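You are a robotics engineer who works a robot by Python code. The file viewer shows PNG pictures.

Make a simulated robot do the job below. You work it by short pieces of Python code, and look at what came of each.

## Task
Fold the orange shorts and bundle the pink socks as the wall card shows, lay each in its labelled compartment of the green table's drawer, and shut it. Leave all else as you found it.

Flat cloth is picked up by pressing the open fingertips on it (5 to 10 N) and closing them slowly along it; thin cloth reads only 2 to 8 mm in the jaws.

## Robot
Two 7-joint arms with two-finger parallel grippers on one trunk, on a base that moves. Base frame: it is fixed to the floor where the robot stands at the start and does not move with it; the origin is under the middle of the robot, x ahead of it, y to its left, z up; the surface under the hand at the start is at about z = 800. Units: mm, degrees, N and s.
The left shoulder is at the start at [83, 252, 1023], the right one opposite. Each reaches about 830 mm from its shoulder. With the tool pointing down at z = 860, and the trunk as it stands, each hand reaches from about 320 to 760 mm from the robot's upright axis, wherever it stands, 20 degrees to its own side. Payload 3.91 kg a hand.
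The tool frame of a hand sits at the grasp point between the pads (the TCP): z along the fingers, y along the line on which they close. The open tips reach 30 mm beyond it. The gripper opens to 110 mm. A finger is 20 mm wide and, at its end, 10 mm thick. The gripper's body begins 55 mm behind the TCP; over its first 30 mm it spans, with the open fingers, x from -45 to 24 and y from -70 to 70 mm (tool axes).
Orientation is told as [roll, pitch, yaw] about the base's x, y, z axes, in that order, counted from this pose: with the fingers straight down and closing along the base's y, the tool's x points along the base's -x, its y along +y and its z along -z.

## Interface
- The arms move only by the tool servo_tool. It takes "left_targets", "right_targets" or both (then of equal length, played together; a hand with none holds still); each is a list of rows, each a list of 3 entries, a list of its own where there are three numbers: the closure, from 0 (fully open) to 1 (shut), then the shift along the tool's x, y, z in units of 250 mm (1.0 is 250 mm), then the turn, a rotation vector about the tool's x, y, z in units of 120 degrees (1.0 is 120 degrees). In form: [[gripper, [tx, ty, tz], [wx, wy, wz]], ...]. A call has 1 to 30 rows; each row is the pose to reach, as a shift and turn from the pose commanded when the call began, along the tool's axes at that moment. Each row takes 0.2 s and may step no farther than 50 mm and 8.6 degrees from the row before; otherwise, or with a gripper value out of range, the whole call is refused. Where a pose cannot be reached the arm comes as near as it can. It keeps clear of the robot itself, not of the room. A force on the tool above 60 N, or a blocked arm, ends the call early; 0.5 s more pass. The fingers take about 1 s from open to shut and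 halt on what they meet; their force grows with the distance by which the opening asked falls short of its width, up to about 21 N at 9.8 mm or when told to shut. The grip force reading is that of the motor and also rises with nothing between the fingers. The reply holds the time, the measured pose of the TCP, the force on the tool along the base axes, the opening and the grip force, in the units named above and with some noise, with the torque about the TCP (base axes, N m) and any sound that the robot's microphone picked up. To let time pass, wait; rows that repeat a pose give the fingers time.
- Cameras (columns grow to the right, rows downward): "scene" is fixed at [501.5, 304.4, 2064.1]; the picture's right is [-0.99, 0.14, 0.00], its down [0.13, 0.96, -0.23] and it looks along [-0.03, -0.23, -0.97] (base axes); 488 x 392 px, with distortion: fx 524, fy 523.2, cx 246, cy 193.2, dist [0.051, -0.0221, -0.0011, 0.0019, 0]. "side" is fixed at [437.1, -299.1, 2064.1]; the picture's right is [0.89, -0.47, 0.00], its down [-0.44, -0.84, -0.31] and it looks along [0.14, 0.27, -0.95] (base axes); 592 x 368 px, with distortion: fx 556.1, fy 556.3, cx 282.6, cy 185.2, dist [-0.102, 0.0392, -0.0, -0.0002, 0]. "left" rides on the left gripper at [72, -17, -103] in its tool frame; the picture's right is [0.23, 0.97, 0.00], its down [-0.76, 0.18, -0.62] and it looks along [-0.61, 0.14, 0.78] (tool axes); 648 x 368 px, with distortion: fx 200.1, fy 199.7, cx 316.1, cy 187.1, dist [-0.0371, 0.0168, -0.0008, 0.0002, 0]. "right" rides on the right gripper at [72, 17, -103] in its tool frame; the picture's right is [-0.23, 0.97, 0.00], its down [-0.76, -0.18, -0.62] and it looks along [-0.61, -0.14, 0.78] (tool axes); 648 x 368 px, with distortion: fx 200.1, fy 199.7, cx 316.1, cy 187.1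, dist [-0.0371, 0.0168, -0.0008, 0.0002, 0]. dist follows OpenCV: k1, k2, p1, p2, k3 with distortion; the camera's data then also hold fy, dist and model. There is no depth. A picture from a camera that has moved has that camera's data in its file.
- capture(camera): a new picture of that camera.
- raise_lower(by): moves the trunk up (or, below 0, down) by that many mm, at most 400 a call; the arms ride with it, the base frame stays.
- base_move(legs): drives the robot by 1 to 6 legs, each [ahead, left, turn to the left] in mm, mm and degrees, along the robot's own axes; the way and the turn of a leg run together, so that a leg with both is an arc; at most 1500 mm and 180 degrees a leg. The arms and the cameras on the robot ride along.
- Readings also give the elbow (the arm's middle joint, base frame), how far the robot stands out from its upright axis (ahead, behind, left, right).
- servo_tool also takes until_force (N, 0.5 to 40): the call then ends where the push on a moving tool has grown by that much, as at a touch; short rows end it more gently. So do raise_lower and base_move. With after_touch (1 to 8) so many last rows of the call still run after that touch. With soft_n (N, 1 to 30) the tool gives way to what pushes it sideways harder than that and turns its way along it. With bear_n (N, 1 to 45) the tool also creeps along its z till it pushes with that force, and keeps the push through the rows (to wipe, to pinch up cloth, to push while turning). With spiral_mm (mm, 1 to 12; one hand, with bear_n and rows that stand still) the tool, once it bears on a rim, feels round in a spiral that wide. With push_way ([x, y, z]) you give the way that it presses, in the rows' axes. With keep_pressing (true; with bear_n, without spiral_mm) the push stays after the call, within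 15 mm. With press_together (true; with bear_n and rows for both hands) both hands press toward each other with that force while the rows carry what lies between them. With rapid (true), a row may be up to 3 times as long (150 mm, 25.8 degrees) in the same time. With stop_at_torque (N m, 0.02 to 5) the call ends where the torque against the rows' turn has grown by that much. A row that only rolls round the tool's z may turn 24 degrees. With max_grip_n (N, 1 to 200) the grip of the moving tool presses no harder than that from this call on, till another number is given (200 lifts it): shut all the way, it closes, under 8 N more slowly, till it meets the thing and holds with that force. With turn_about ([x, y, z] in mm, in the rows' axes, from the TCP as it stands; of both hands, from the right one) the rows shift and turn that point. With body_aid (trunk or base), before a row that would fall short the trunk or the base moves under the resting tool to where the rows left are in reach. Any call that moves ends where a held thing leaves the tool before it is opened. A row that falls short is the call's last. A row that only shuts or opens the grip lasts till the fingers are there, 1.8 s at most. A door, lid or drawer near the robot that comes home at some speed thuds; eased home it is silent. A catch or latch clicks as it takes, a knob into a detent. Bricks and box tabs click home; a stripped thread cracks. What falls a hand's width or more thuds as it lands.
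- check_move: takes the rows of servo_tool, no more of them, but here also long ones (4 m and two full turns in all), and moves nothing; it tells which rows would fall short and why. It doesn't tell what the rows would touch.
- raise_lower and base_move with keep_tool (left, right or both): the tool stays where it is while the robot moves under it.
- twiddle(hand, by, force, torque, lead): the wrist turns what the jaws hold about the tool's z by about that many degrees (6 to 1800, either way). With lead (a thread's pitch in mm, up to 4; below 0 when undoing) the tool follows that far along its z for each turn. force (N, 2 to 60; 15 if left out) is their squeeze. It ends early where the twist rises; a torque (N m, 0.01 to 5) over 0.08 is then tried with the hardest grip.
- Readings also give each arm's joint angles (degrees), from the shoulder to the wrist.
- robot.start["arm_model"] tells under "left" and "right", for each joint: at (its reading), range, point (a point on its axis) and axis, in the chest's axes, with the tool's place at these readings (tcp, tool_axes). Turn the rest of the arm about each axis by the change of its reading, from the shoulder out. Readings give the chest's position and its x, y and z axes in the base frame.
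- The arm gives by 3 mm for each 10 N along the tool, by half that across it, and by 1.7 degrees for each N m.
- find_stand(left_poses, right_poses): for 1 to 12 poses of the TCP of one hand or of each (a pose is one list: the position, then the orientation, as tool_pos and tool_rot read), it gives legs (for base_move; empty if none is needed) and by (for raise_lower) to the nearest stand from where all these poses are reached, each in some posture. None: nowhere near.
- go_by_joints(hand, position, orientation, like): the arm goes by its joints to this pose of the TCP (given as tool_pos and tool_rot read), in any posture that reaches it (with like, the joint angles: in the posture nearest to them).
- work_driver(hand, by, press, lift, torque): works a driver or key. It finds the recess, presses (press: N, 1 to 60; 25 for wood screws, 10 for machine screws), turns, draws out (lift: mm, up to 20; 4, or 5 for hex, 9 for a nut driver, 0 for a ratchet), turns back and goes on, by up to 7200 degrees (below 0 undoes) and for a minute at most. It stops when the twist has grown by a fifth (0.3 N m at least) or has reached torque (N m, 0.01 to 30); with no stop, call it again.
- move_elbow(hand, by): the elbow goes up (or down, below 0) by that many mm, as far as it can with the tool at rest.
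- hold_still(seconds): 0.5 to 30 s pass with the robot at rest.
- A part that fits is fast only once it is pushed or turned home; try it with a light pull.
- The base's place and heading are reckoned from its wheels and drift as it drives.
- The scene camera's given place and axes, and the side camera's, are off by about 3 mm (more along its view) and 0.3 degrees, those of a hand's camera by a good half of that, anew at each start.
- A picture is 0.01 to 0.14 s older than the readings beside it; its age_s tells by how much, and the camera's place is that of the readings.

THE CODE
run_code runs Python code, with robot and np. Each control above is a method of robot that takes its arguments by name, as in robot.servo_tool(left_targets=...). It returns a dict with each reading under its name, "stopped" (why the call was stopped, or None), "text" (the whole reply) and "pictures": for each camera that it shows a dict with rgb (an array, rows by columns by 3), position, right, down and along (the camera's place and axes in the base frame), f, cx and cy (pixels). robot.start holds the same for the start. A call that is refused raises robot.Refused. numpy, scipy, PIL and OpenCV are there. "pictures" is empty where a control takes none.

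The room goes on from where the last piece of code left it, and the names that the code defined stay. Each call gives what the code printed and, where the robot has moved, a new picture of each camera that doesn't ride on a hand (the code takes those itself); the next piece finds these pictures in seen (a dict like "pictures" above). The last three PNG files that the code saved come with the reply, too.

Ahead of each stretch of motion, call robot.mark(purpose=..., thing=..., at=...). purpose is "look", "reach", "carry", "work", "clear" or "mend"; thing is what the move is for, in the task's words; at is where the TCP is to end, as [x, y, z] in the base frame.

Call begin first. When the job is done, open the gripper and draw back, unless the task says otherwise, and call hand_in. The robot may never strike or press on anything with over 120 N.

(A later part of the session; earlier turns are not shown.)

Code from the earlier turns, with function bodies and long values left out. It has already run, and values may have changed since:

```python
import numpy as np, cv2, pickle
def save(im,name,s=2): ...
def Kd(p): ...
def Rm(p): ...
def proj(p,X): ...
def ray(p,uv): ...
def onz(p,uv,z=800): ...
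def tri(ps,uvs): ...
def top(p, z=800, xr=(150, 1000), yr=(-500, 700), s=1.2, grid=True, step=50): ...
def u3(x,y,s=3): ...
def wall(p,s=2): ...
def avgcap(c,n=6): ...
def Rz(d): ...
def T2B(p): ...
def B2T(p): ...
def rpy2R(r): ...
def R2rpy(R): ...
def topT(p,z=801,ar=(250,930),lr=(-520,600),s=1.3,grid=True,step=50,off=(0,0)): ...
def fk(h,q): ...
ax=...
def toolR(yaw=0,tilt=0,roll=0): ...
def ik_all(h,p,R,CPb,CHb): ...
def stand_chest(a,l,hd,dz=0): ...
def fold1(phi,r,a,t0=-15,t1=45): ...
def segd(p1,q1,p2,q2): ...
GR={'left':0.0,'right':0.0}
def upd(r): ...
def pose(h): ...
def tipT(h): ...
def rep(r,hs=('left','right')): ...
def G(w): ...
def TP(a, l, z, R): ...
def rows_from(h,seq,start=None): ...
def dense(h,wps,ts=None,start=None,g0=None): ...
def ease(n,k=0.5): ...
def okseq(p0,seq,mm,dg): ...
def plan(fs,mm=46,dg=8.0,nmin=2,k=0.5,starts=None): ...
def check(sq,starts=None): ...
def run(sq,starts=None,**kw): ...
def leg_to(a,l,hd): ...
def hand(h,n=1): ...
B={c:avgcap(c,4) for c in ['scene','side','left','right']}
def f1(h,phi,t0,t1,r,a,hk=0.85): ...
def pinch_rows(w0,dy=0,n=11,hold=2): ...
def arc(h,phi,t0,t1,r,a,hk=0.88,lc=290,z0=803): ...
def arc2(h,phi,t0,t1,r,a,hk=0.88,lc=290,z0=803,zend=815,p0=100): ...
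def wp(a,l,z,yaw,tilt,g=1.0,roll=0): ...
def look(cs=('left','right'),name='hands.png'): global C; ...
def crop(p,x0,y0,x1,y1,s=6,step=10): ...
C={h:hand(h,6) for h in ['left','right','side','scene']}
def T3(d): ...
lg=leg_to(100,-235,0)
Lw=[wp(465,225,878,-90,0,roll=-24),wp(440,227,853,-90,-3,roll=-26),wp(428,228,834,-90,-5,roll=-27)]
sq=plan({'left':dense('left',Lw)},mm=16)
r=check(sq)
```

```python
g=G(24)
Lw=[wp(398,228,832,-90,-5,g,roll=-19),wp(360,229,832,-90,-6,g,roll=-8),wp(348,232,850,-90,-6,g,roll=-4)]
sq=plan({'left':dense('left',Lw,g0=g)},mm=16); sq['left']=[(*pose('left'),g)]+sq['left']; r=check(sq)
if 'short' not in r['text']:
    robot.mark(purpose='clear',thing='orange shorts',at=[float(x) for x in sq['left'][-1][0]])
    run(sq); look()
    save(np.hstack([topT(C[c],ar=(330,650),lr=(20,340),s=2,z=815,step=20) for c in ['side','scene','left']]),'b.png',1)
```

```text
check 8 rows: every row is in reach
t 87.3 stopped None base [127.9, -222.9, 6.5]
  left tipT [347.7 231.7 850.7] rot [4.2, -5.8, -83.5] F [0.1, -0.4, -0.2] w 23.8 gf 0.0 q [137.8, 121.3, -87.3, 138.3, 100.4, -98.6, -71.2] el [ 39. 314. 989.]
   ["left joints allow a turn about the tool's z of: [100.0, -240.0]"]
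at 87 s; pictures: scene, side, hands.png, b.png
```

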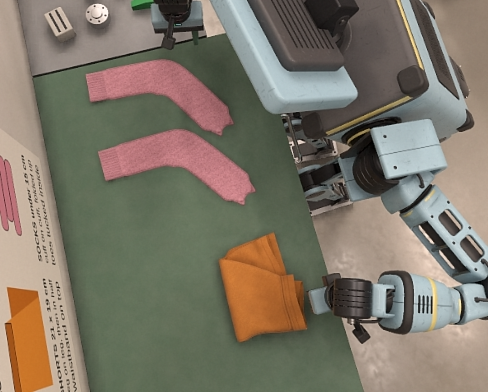

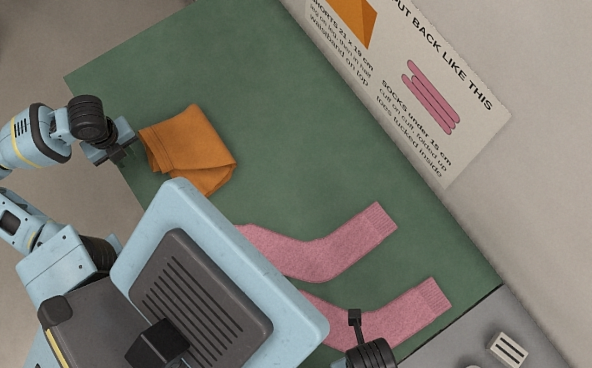

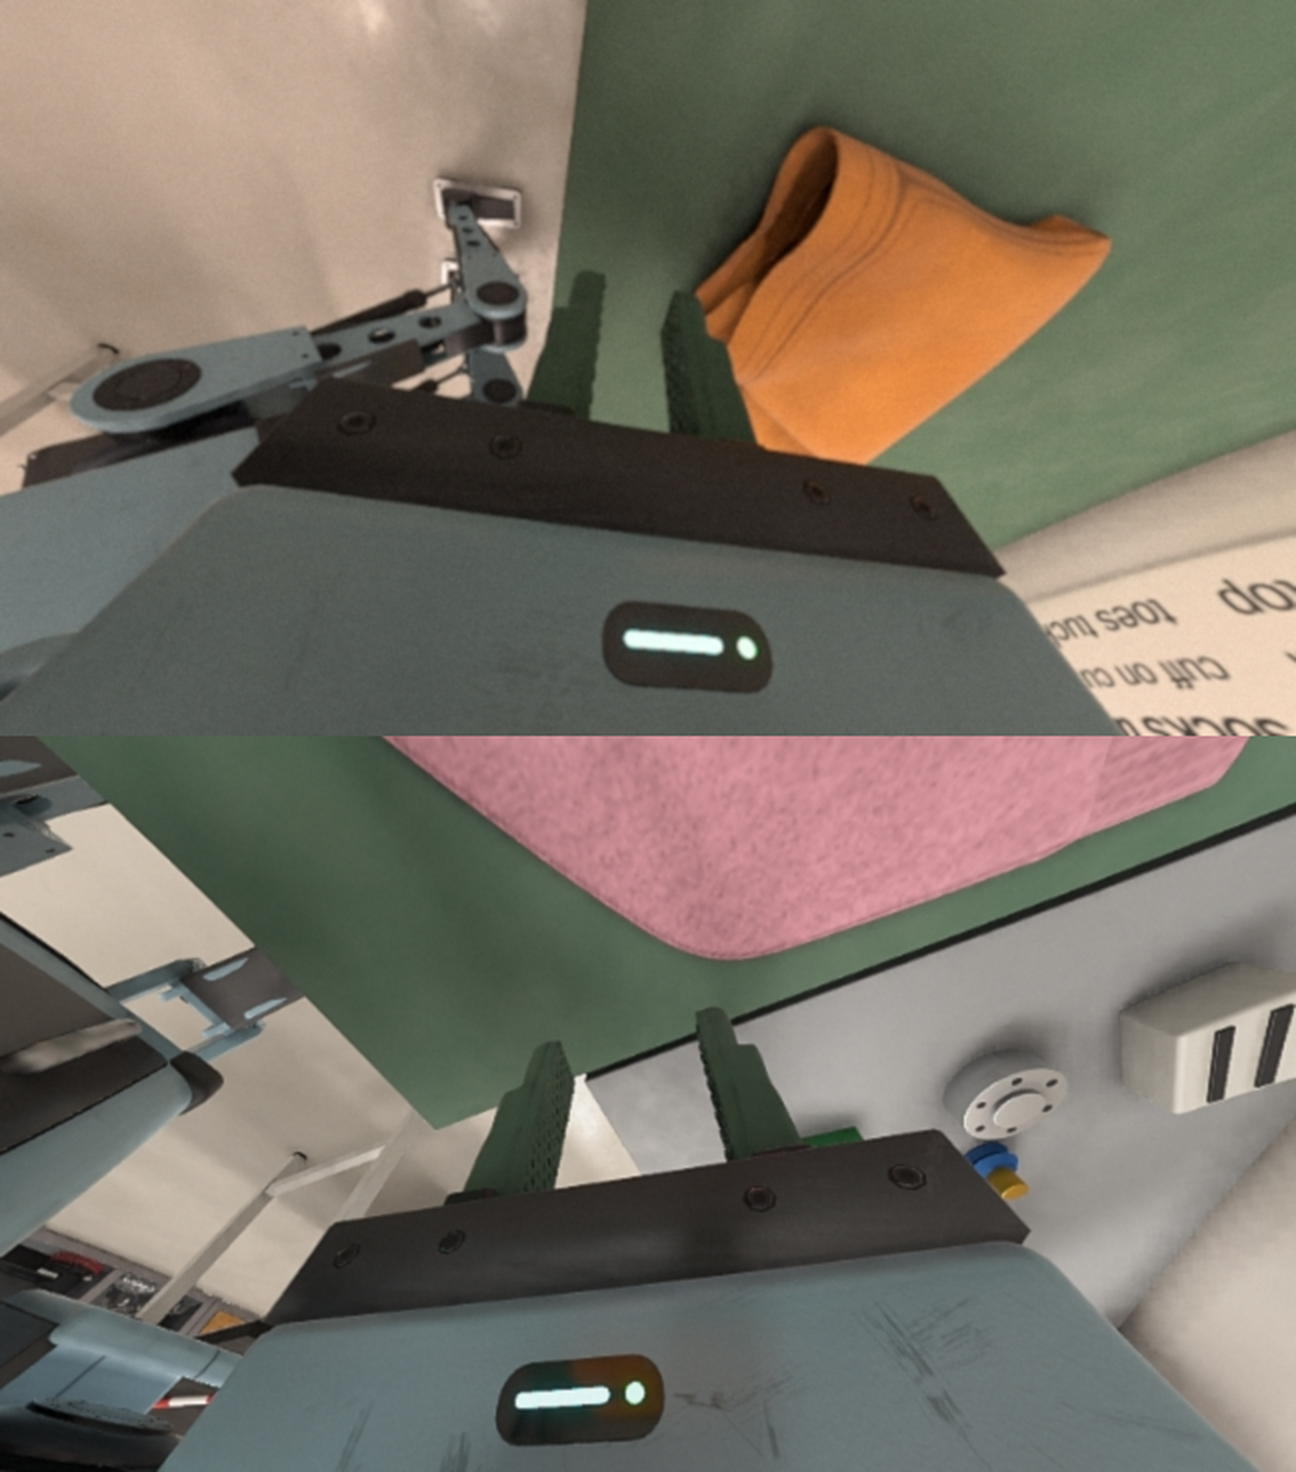

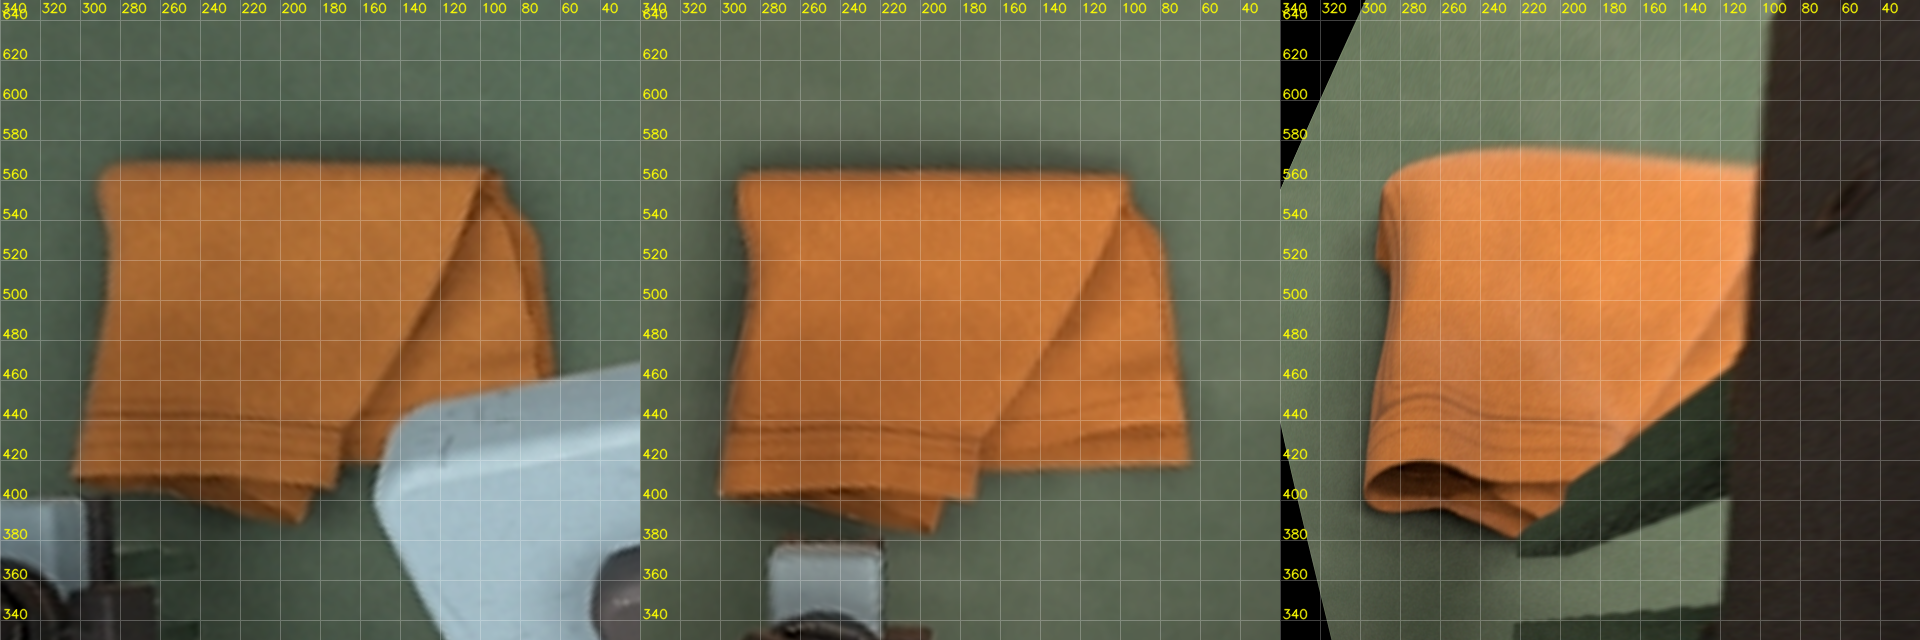

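```python
def pinkmask(im):
    f=im.astype(float); return ((f[...,0]-f[...,1]>22)&(f[...,2]>0.9*f[...,1])&(f[...,0]>70)).astype(np.uint8)
def orangemask(im):
    f=im.astype(float); return ((f[...,0]-f[...,1]>25)&(f[...,2]<0.7*f[...,1])).astype(np.uint8)
def contours(p,maskf,ar,lr,z=803,s=2,amin=3000):
    im=topT(p,z=z,ar=ar,lr=lr,s=s,grid=False); m=maskf(im)
    m=cv2.morphologyEx(m,cv2.MORPH_CLOSE,np.ones((5,5)))
    cs,_=cv2.findContours(m,cv2.RETR_EXTERNAL,cv2.CHAIN_APPROX_NONE)
    out=[np.c_[ar[1]-c[:,0,1]/s,lr[1]-c[:,0,0]/s] for c in cs if cv2.contourArea(c)>amin*s*s]
    return sorted(out,key=lambda c:-c[:,1].mean())
from scipy.spatial import cKDTree
def icp(Pa,Pb,it=40,trim=0.9,t0=None):
    R=np.eye(2); t=(Pb.mean(0)-Pa.mean(0)) if t0 is None else np.array(t0,float); T=cKDTree(Pb)
    for i in range(it):
        Q=Pa@R.T+t; d,j=T.query(Q); k=d<=np.quantile(d,trim)
        a=Pa[k];b=Pb[j[k]]; H=(a-a.mean(0)).T@(b-b.mean(0)); u,s_,vt=np.linalg.svd(H); R=vt.T@u.T; t=b.mean(0)-R@a.mean(0)
    return R,t,np.degrees(np.arctan2(R[1,0],R[0,0])),d[k].mean()
SC=contours(C['scene'],pinkmask,(400,830),(-485,20)); SD=contours(B['side'],pinkmask,(400,830),(-485,20))
print(len(SC),len(SD))
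for S_ in (SC,SD):
    R_,t_,ang,e=icp(S_[1],S_[0]); print(ang,e,R_@np.array([766,-420])+t_,R_@np.array([480,-248])+t_)
RBA,tBA,angBA,_=icp(SC[1],SC[0])
import matplotlib; matplotlib.use('Agg'); import matplotlib.pyplot as plt
fig,ax=plt.subplots(figsize=(11,10))
for c in SC: ax.plot(-c[:,1],c[:,0],'r')
for c in SD: ax.plot(-c[:,1],c[:,0],'b',lw=.6)
q=SC[1]@RBA.T+tBA; ax.plot(-q[:,1],q[:,0],'g',lw=.7)
RC=contours(C['right'],pinkmask,(400,830),(-485,20),amin=500)
for c in RC: ax.plot(-c[:,1],c[:,0],'k',lw=.7)
ax.set_aspect('equal'); ax.set_xticks(range(0,500,20)); ax.set_yticks(range(420,820,20)); ax.grid(); plt.tight_layout(); plt.savefig('a.png',dpi=100); plt.close()
```

```text
2 2
4.876722215807028 0.3048414251607019 [ 770.81415001 -206.07135049] [471.22740802 -59.00747313]
4.949707538140762 0.2745663940347508 [ 772.27033877 -207.14057054] [472.4965049  -60.45843623]
Traceback (most recent call last):
  File "code40", line 24, in <module>
    import matplotlib; matplotlib.use('Agg'); import matplotlib.pyplot as plt
    ^^^^^^^^^^^^^^^^^
ModuleNotFoundError: No module named 'matplotlib'
at 87 s; pictures: none, as the robot has not moved
```

```python
def plot(items,ar,lr,s=2.4,step=20,bg=None):
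    W=int((lr[1]-lr[0])*s);H=int((ar[1]-ar[0])*s)
    im=np.full((H,W,3),255,np.uint8) if bg is None else bg.copy()
    if bg is None:
        for x in range(int(np.ceil(ar[0]/step)*step),int(ar[1])+1,step):
            v=int((ar[1]-x)*s); cv2.line(im,(0,v),(W,v),(225,225,225),1); cv2.putText(im,str(x),(2,v-2),0,0.4,(0,0,0),1,cv2.LINE_AA)
        for y in range(int(np.ceil(lr[0]/step)*step),int(lr[1])+1,step):
            u=int((lr[1]-y)*s); cv2.line(im,(u,0),(u,H),(225,225,225),1); cv2.putText(im,str(y),(u+1,12),0,0.36,(0,0,0),1,cv2.LINE_AA)
    for c,col in items:
        c=np.asarray(c,float); pts=np.c_[(lr[1]-c[:,1])*s,(ar[1]-c[:,0])*s]
        cv2.polylines(im,[np.round(pts*16).astype(np.int32)],True,col,1,cv2.LINE_AA,4)
    return im
RC=contours(C['right'],pinkmask,(400,830),(-485,20),amin=500)
q=SC[1]@RBA.T+tBA
save(plot([(c,(255,0,0)) for c in SC]+[(c,(0,0,255)) for c in SD]+[(q,(0,160,0))]+[(c,(0,0,0)) for c in RC],(410,820),(-490,10)),'a.png',1)
def f2(pt): return RBA@np.array(pt,float)+tBA
print(check({'left':[wp(480,-250,830,-148,0),wp(480,-250,800,-148,0),wp(471,-60,810,-143,0)],'right':[wp(766,-420,830,-93,0),wp(766,-420,800,-93,0),wp(752,-206,810,-88,0,roll=-8)]})['stopped'])
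check({'right':[wp(752,-206,810,-88,0,roll=-8),wp(812,-205,812,-88,0,roll=-22)]})
```

```text
check 3 rows: left hand would fall short: row 1, 2, 3 (row 1: joint 4 at its end (1 is at the shoulder); short by 453.0 mm and 53.0 degrees; another posture of the arm reaches the last pose; with body_aid the robot looks for a place from which the rows are in reach)
None
check 2 rows: every row is in reach
at 87 s; pictures: scene, side, a.png
```

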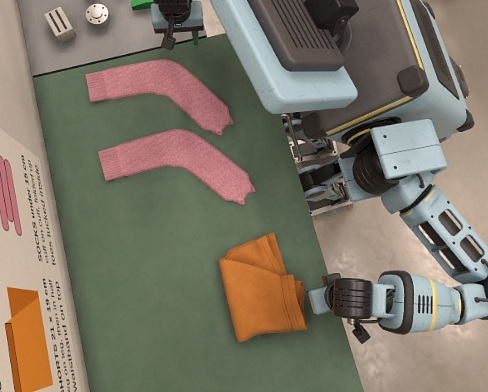

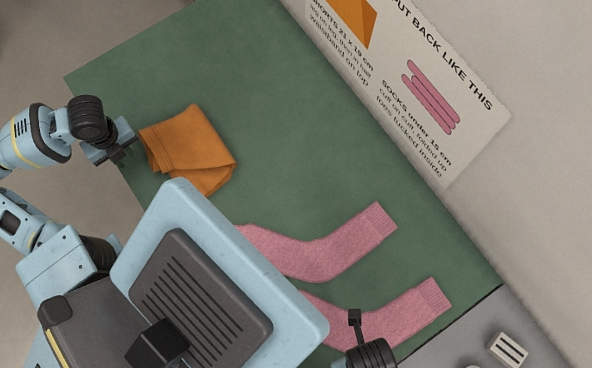

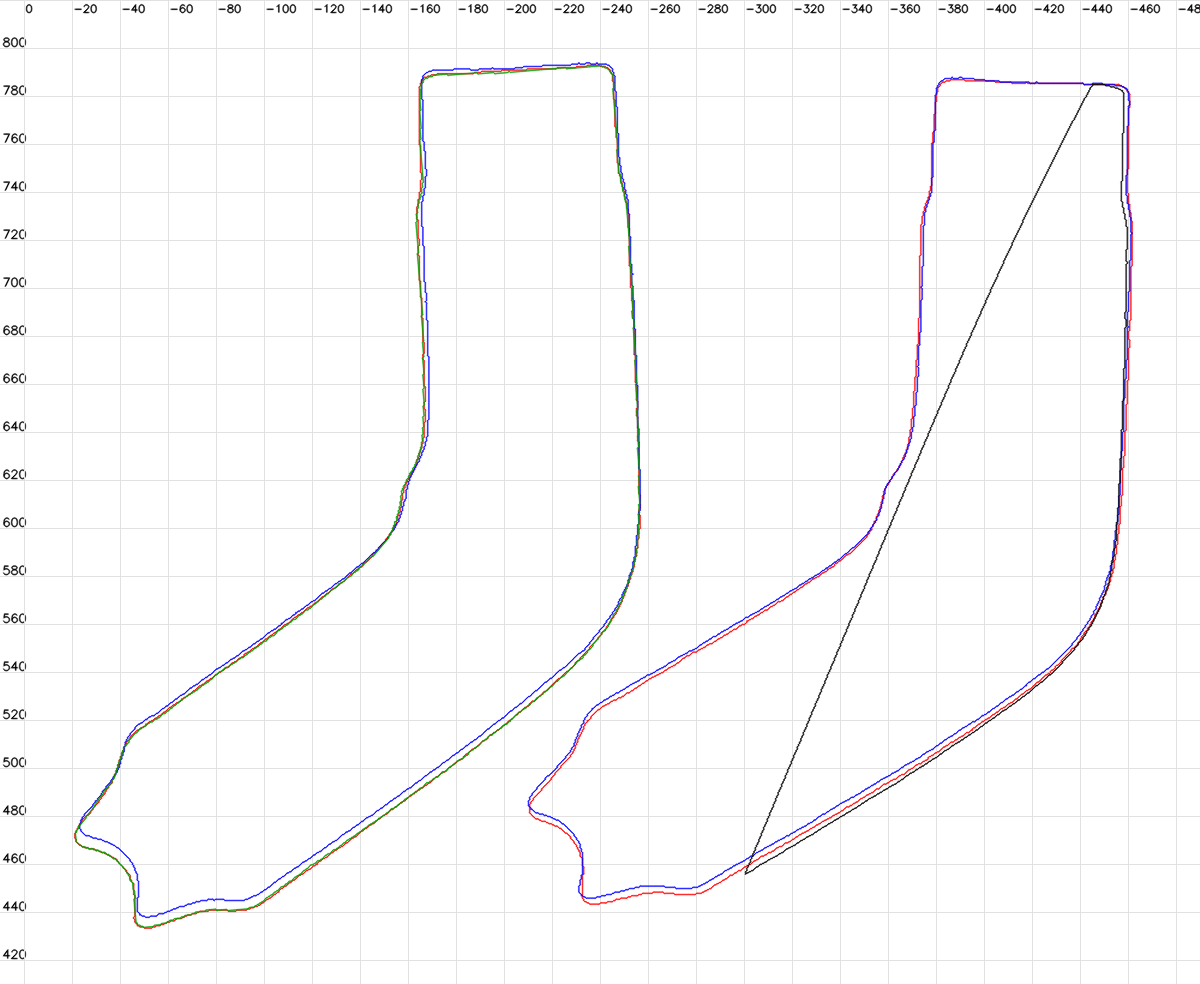

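```python
Lw=[wp(400,200,895,-98,-3,G(35),roll=-2),wp(490,40,900,-120,0,G(48),roll=-2),wp(488,-170,872,-142,0,G(48),roll=-2),wp(477.5,-242.5,824,-148,0,G(48),roll=-2)]
Rw=[wp(680,-424,880,-93,0,G(46),roll=1),wp(767,-420,824,-93,0,G(46),roll=2)]
sq=plan({'left':dense('left',Lw),'right':dense('right',Rw)},mm=46,k=0.4); r=check(sq)
if 'short' not in r['text']:
    robot.mark(purpose='reach',thing='pink socks',at=[float(x) for x in sq['right'][-1][0]])
    run(sq); look()
    def tipsmark(im,h,ar,lr,s,w):
        p,R=pose(h); t=B2T(p+30*R[:,2]); x=B2T(R[:,0]); y=B2T(R[:,1]); it=[]
        for sg in (1,-1):
            it.append(([ (t+x*u+y*sg*(w/2+v))[:2] for u,v in [(-10,0),(10,0),(10,10),(-10,10)]],(0,255,255)))
        return plot(it,ar,lr,s,bg=im)
    a1=tipsmark(topT(C['left'],ar=(400,560),lr=(-330,-170),s=5,z=803,step=20),'left',(400,560),(-330,-170),5,48)
    a2=tipsmark(topT(C['right'],ar=(690,850),lr=(-500,-340),s=5,z=803,step=20),'right',(690,850),(-500,-340),5,46)
    save(np.hstack([a1,a2]),'a.png',1)
```

```text
check 16 rows: every row is in reach
t 90.9 stopped None base [127.9, -222.9, 6.5]
  left tipT [ 476.6 -242.8  825.3] rot [2.0, -0.3, -141.7] F [-0.2, -0.1, -0.1] w 46.7 gf 0.1 q [129.9, 14.5, -90.3, 117.5, 93.8, -86.9, -45.3] el [ 512.   70. 1050.]
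  right tipT [ 767.  -420.   824.8] rot [-1.9, 0.1, -86.4] F [-0.2, 0.2, 0.1] w 46.0 gf 0.0 q [128.6, 20.4, -93.4, 56.1, -84.5, 91.7, -51.5] el [ 507. -576. 1041.]
   ["left joints allow a turn about the tool's z of: [120.0, -220.0]", "right joints allow a turn about the tool's z of: [220.0, -120.0]"]
at 91 s; pictures: scene, side, hands.png, a.png
```

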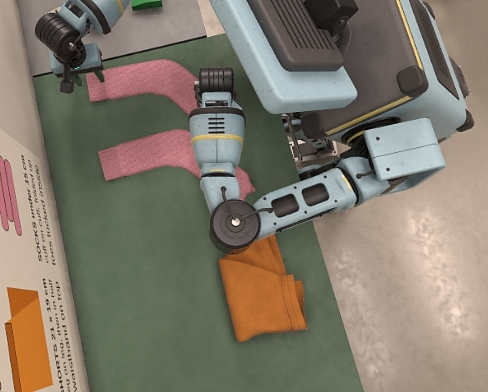

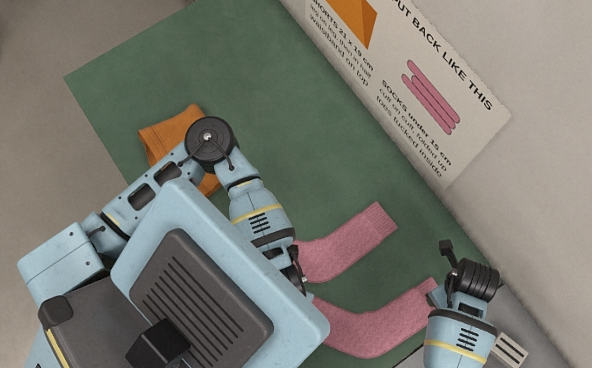

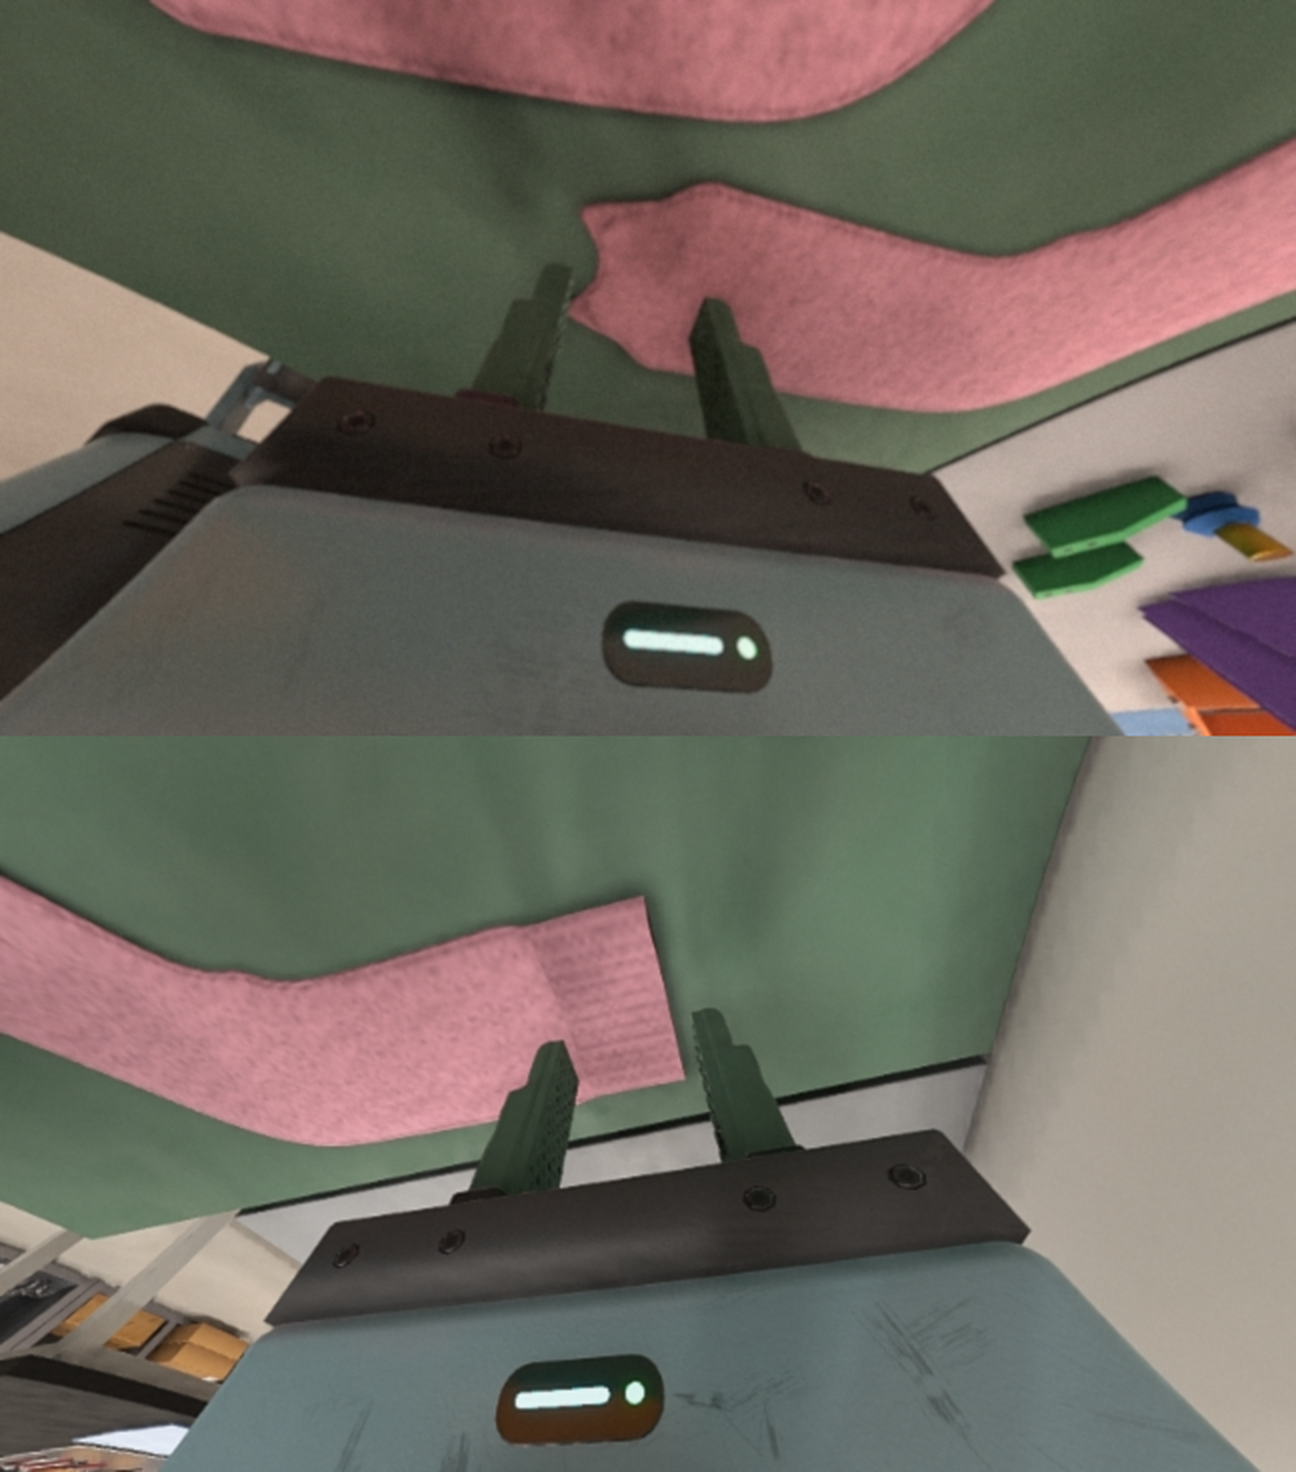

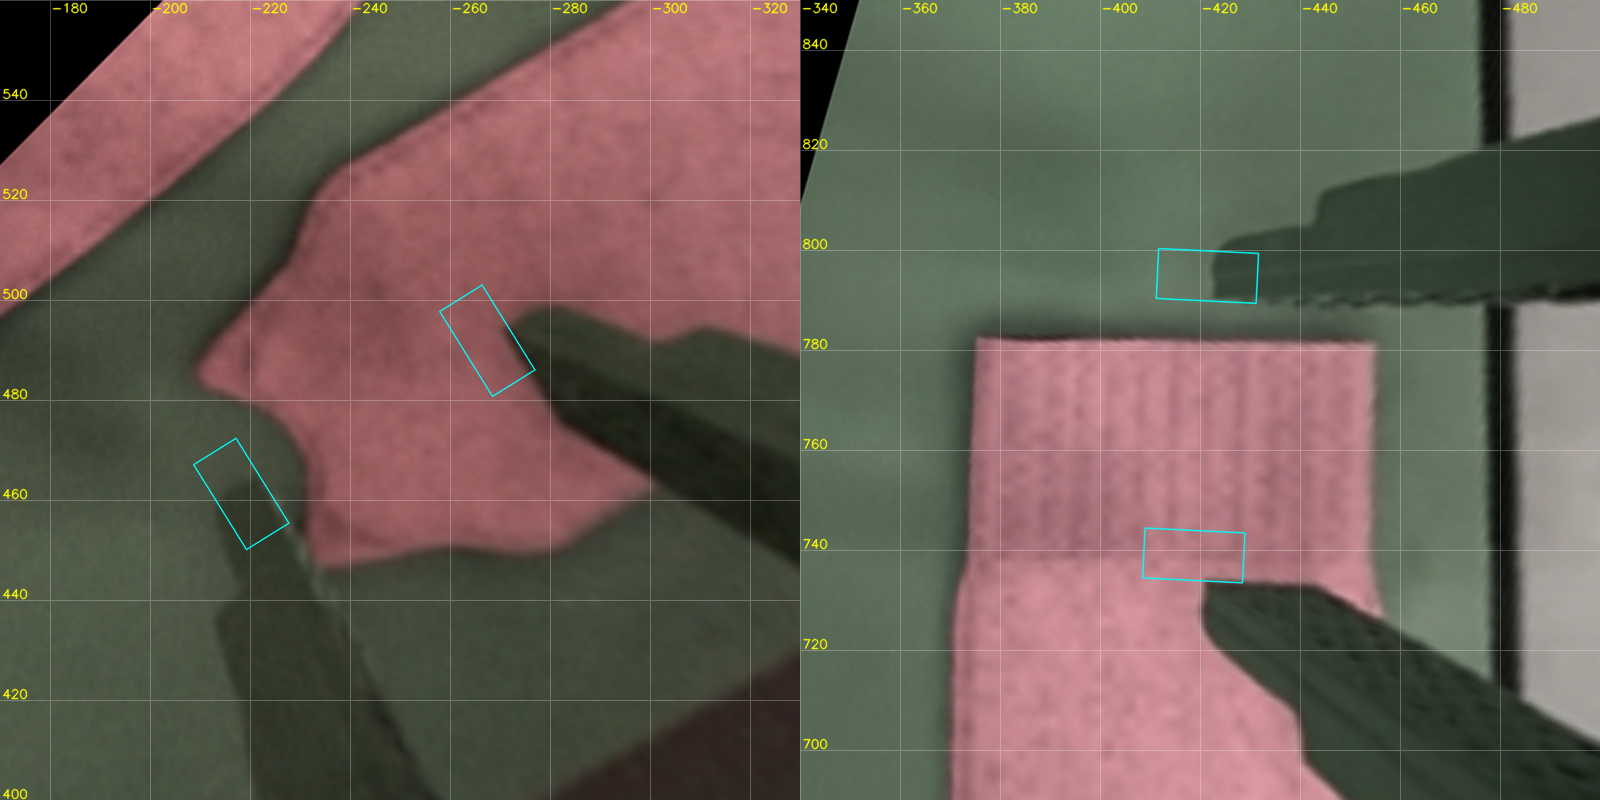

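```python
sq=plan({'left':dense('left',[wp(479.5,-243,806,-148,0,G(48),roll=-2)]),'right':dense('right',[wp(764,-415,806,-93,0,G(46),roll=2)])},mm=10)
run(sq)
robot.mark(purpose='work',thing='pink socks',at=[float(x) for x in TP(744,-415,800,toolR(-93,0))])
r=robot.servo_tool(left_targets=[[G(48),[0,0,0],[0,0,0]]]*4+pinch_rows(48,21,hold=3),right_targets=[[G(46),[0,0,0],[0,0,0]]]*4+pinch_rows(46,-20,hold=3),bear_n=7); GR['left']=GR['right']=1.0; rep(r); look()
save(np.hstack([crop(C['left'],230,60,410,220,5),crop(C['right'],230,60,410,220,5)]),'a.png',1)
```

```text
t 91.8 stopped None base [127.9, -222.9, 6.5]
  left tipT [ 479.3 -243.4  806.3] rot [2.0, -0.4, -141.7] F [0.0, -0.3, 0.0] w 46.7 gf 0.0 q [128.0, 14.5, -92.0, 117.1, 91.2, -85.7, -45.6] el [ 513.   70. 1038.]
  right tipT [ 764.7 -414.5  805. ] rot [-1.8, 0.1, -86.9] F [0.0, 0.2, 0.3] w 46.0 gf 0.1 q [126.9, 20.3, -93.9, 57.1, -85.3, 89.9, -49.9] el [ 508. -575. 1031.]
   ["left joints allow a turn about the tool's z of: [120.0, -220.0]", "right joints allow a turn about the tool's z of: [220.0, -120.0]"]
t 95.6 stopped None base [127.9, -222.9, 6.5]
  left tipT [ 490.4 -260.8  800.2] rot [2.2, 0.0, -141.7] F [-1.7, 1.2, 6.9] w 5.1 gf 2.3 q [127.1, 11.5, -92.4, 112.7, 90.0, -85.7, -47.0] el [ 516.   53. 1033.]
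  right tipT [ 744.4 -413.4  799.2] rot [-2.0, 0.2, -86.8] F [0.5, 1.0, 6.6] w 3.4 gf 21.1 q [126.4, 23.7, -93.8, 64.9, -85.6, 89.3, -45.6] el [ 502. -595. 1028.]
   ["left joints allow a turn about the tool's z of: [120.0, -220.0]", "right joints allow a turn about the tool's z of: [220.0, -120.0]"]
at 96 s; pictures: scene, side, hands.png, a.png
```

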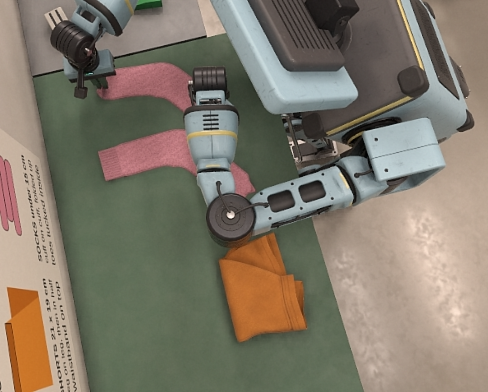

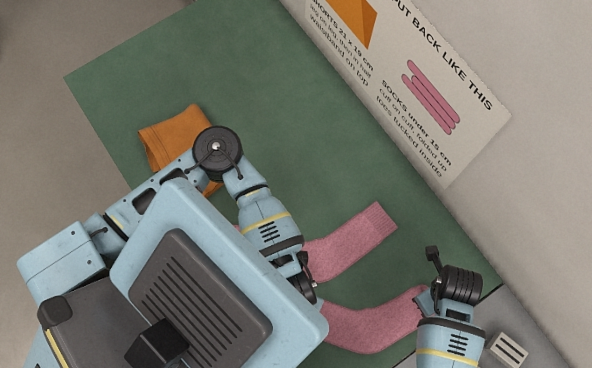

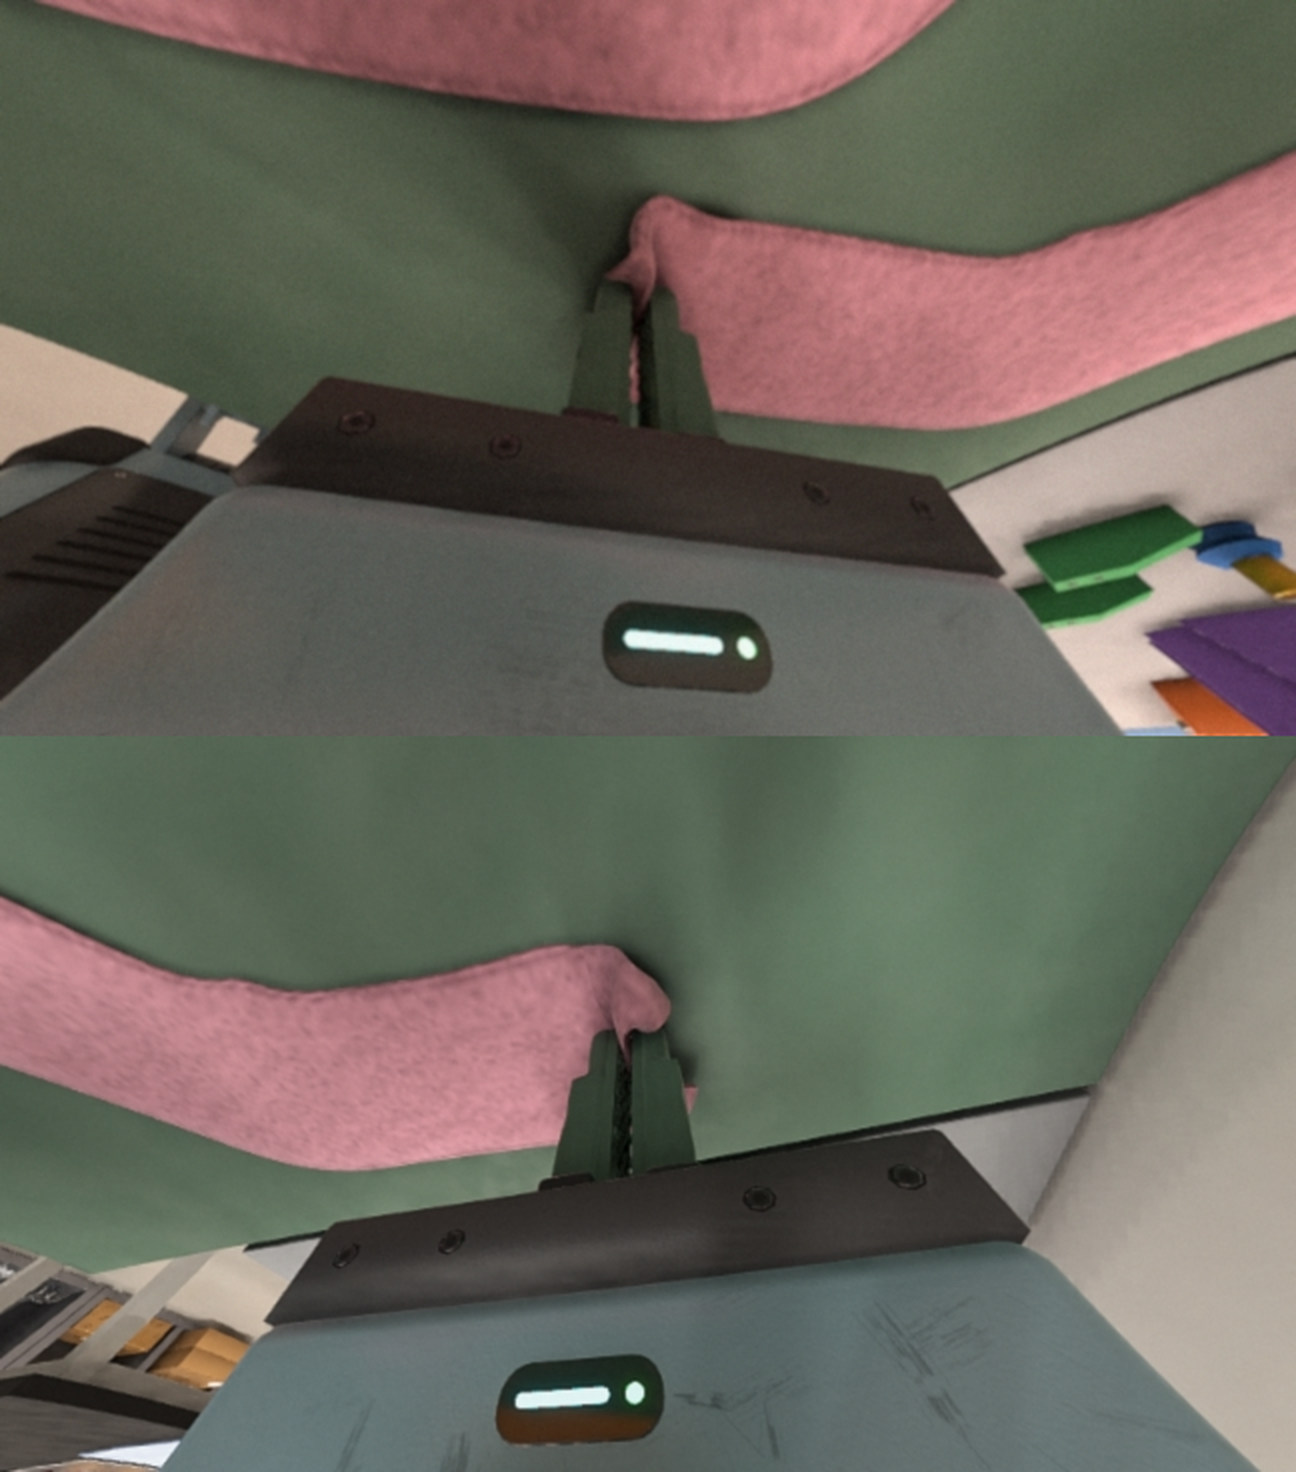

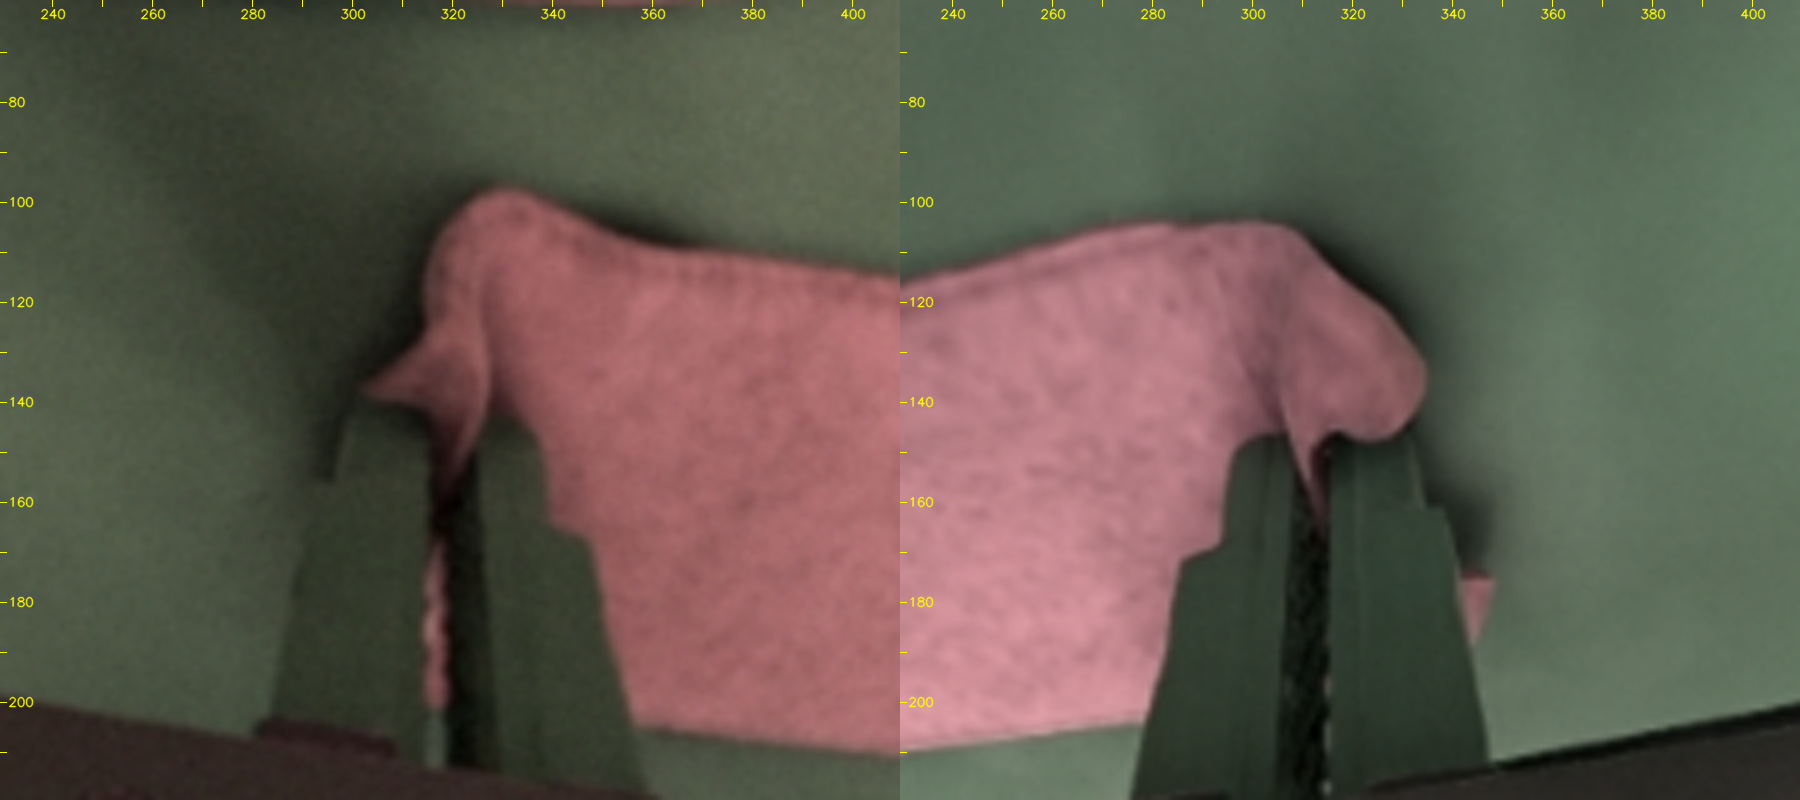

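```python
Lf=f2([489.4,-261.8])+[1,1]; Rf=f2([748.4,-418.4])+[-4,5]; print(Lf,Rf)
L0=tipT('left')[:2]; Rr0=tipT('right')[:2]
def sockwp(f,z):
    l=L0+(Lf-L0)*f; r_=Rr0+(Rf-Rr0)*f
    return wp(l[0],l[1],z,-148+4.9*f,0,roll=-2+2*f), wp(r_[0],r_[1],z,-93+4.9*f,0,roll=2-10*f)
W=[sockwp(0.03,840),sockwp(0.2,890),sockwp(0.5,905),sockwp(0.72,890)]
ts=[0,1,2.3,3.7,4.8]
sq=plan({'left':dense('left',[w[0] for w in W],ts),'right':dense('right',[w[1] for w in W],ts)},mm=26); r=check(sq)
if 'short' not in r['text']:
    robot.mark(purpose='carry',thing='pink socks',at=[float(x) for x in sq['right'][-1][0]])
    run(sq); look()
    save(np.hstack([plot([(SC[0],(0,255,255))],(400,830),(-450,0),2,bg=topT(C[c],ar=(400,830),lr=(-450,0),s=2,z=805)) for c in ['side','scene']]),'b.png',1)
```

```text
[482.76654659 -70.95840199] [ 749.14184407 -200.97335606]
check 12 rows: every row is in reach
t 98.5 stopped None base [127.9, -222.9, 6.5]
  left tipT [ 484.8 -124.5  887.1] rot [0.5, -0.2, -137.8] F [-0.1, -0.4, 0.0] w 3.4 gf 20.6 q [134.0, 35.2, -83.0, 126.7, 103.5, -94.8, -51.8] el [ 468.  184. 1072.]
  right tipT [ 747.1 -259.9  885.7] rot [5.0, -0.4, -83.1] F [-0.3, 0.1, 0.3] w 3.4 gf 20.8 q [133.8, 3.8, -90.8, 55.1, -86.5, 92.2, -39.1] el [ 515. -480. 1074.]
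   ["left joints allow a turn about the tool's z of: [120.0, -230.0]", "right joints allow a turn about the tool's z of: [210.0, -130.0]"]
at 99 s; pictures: scene, side, hands.png, b.png
```

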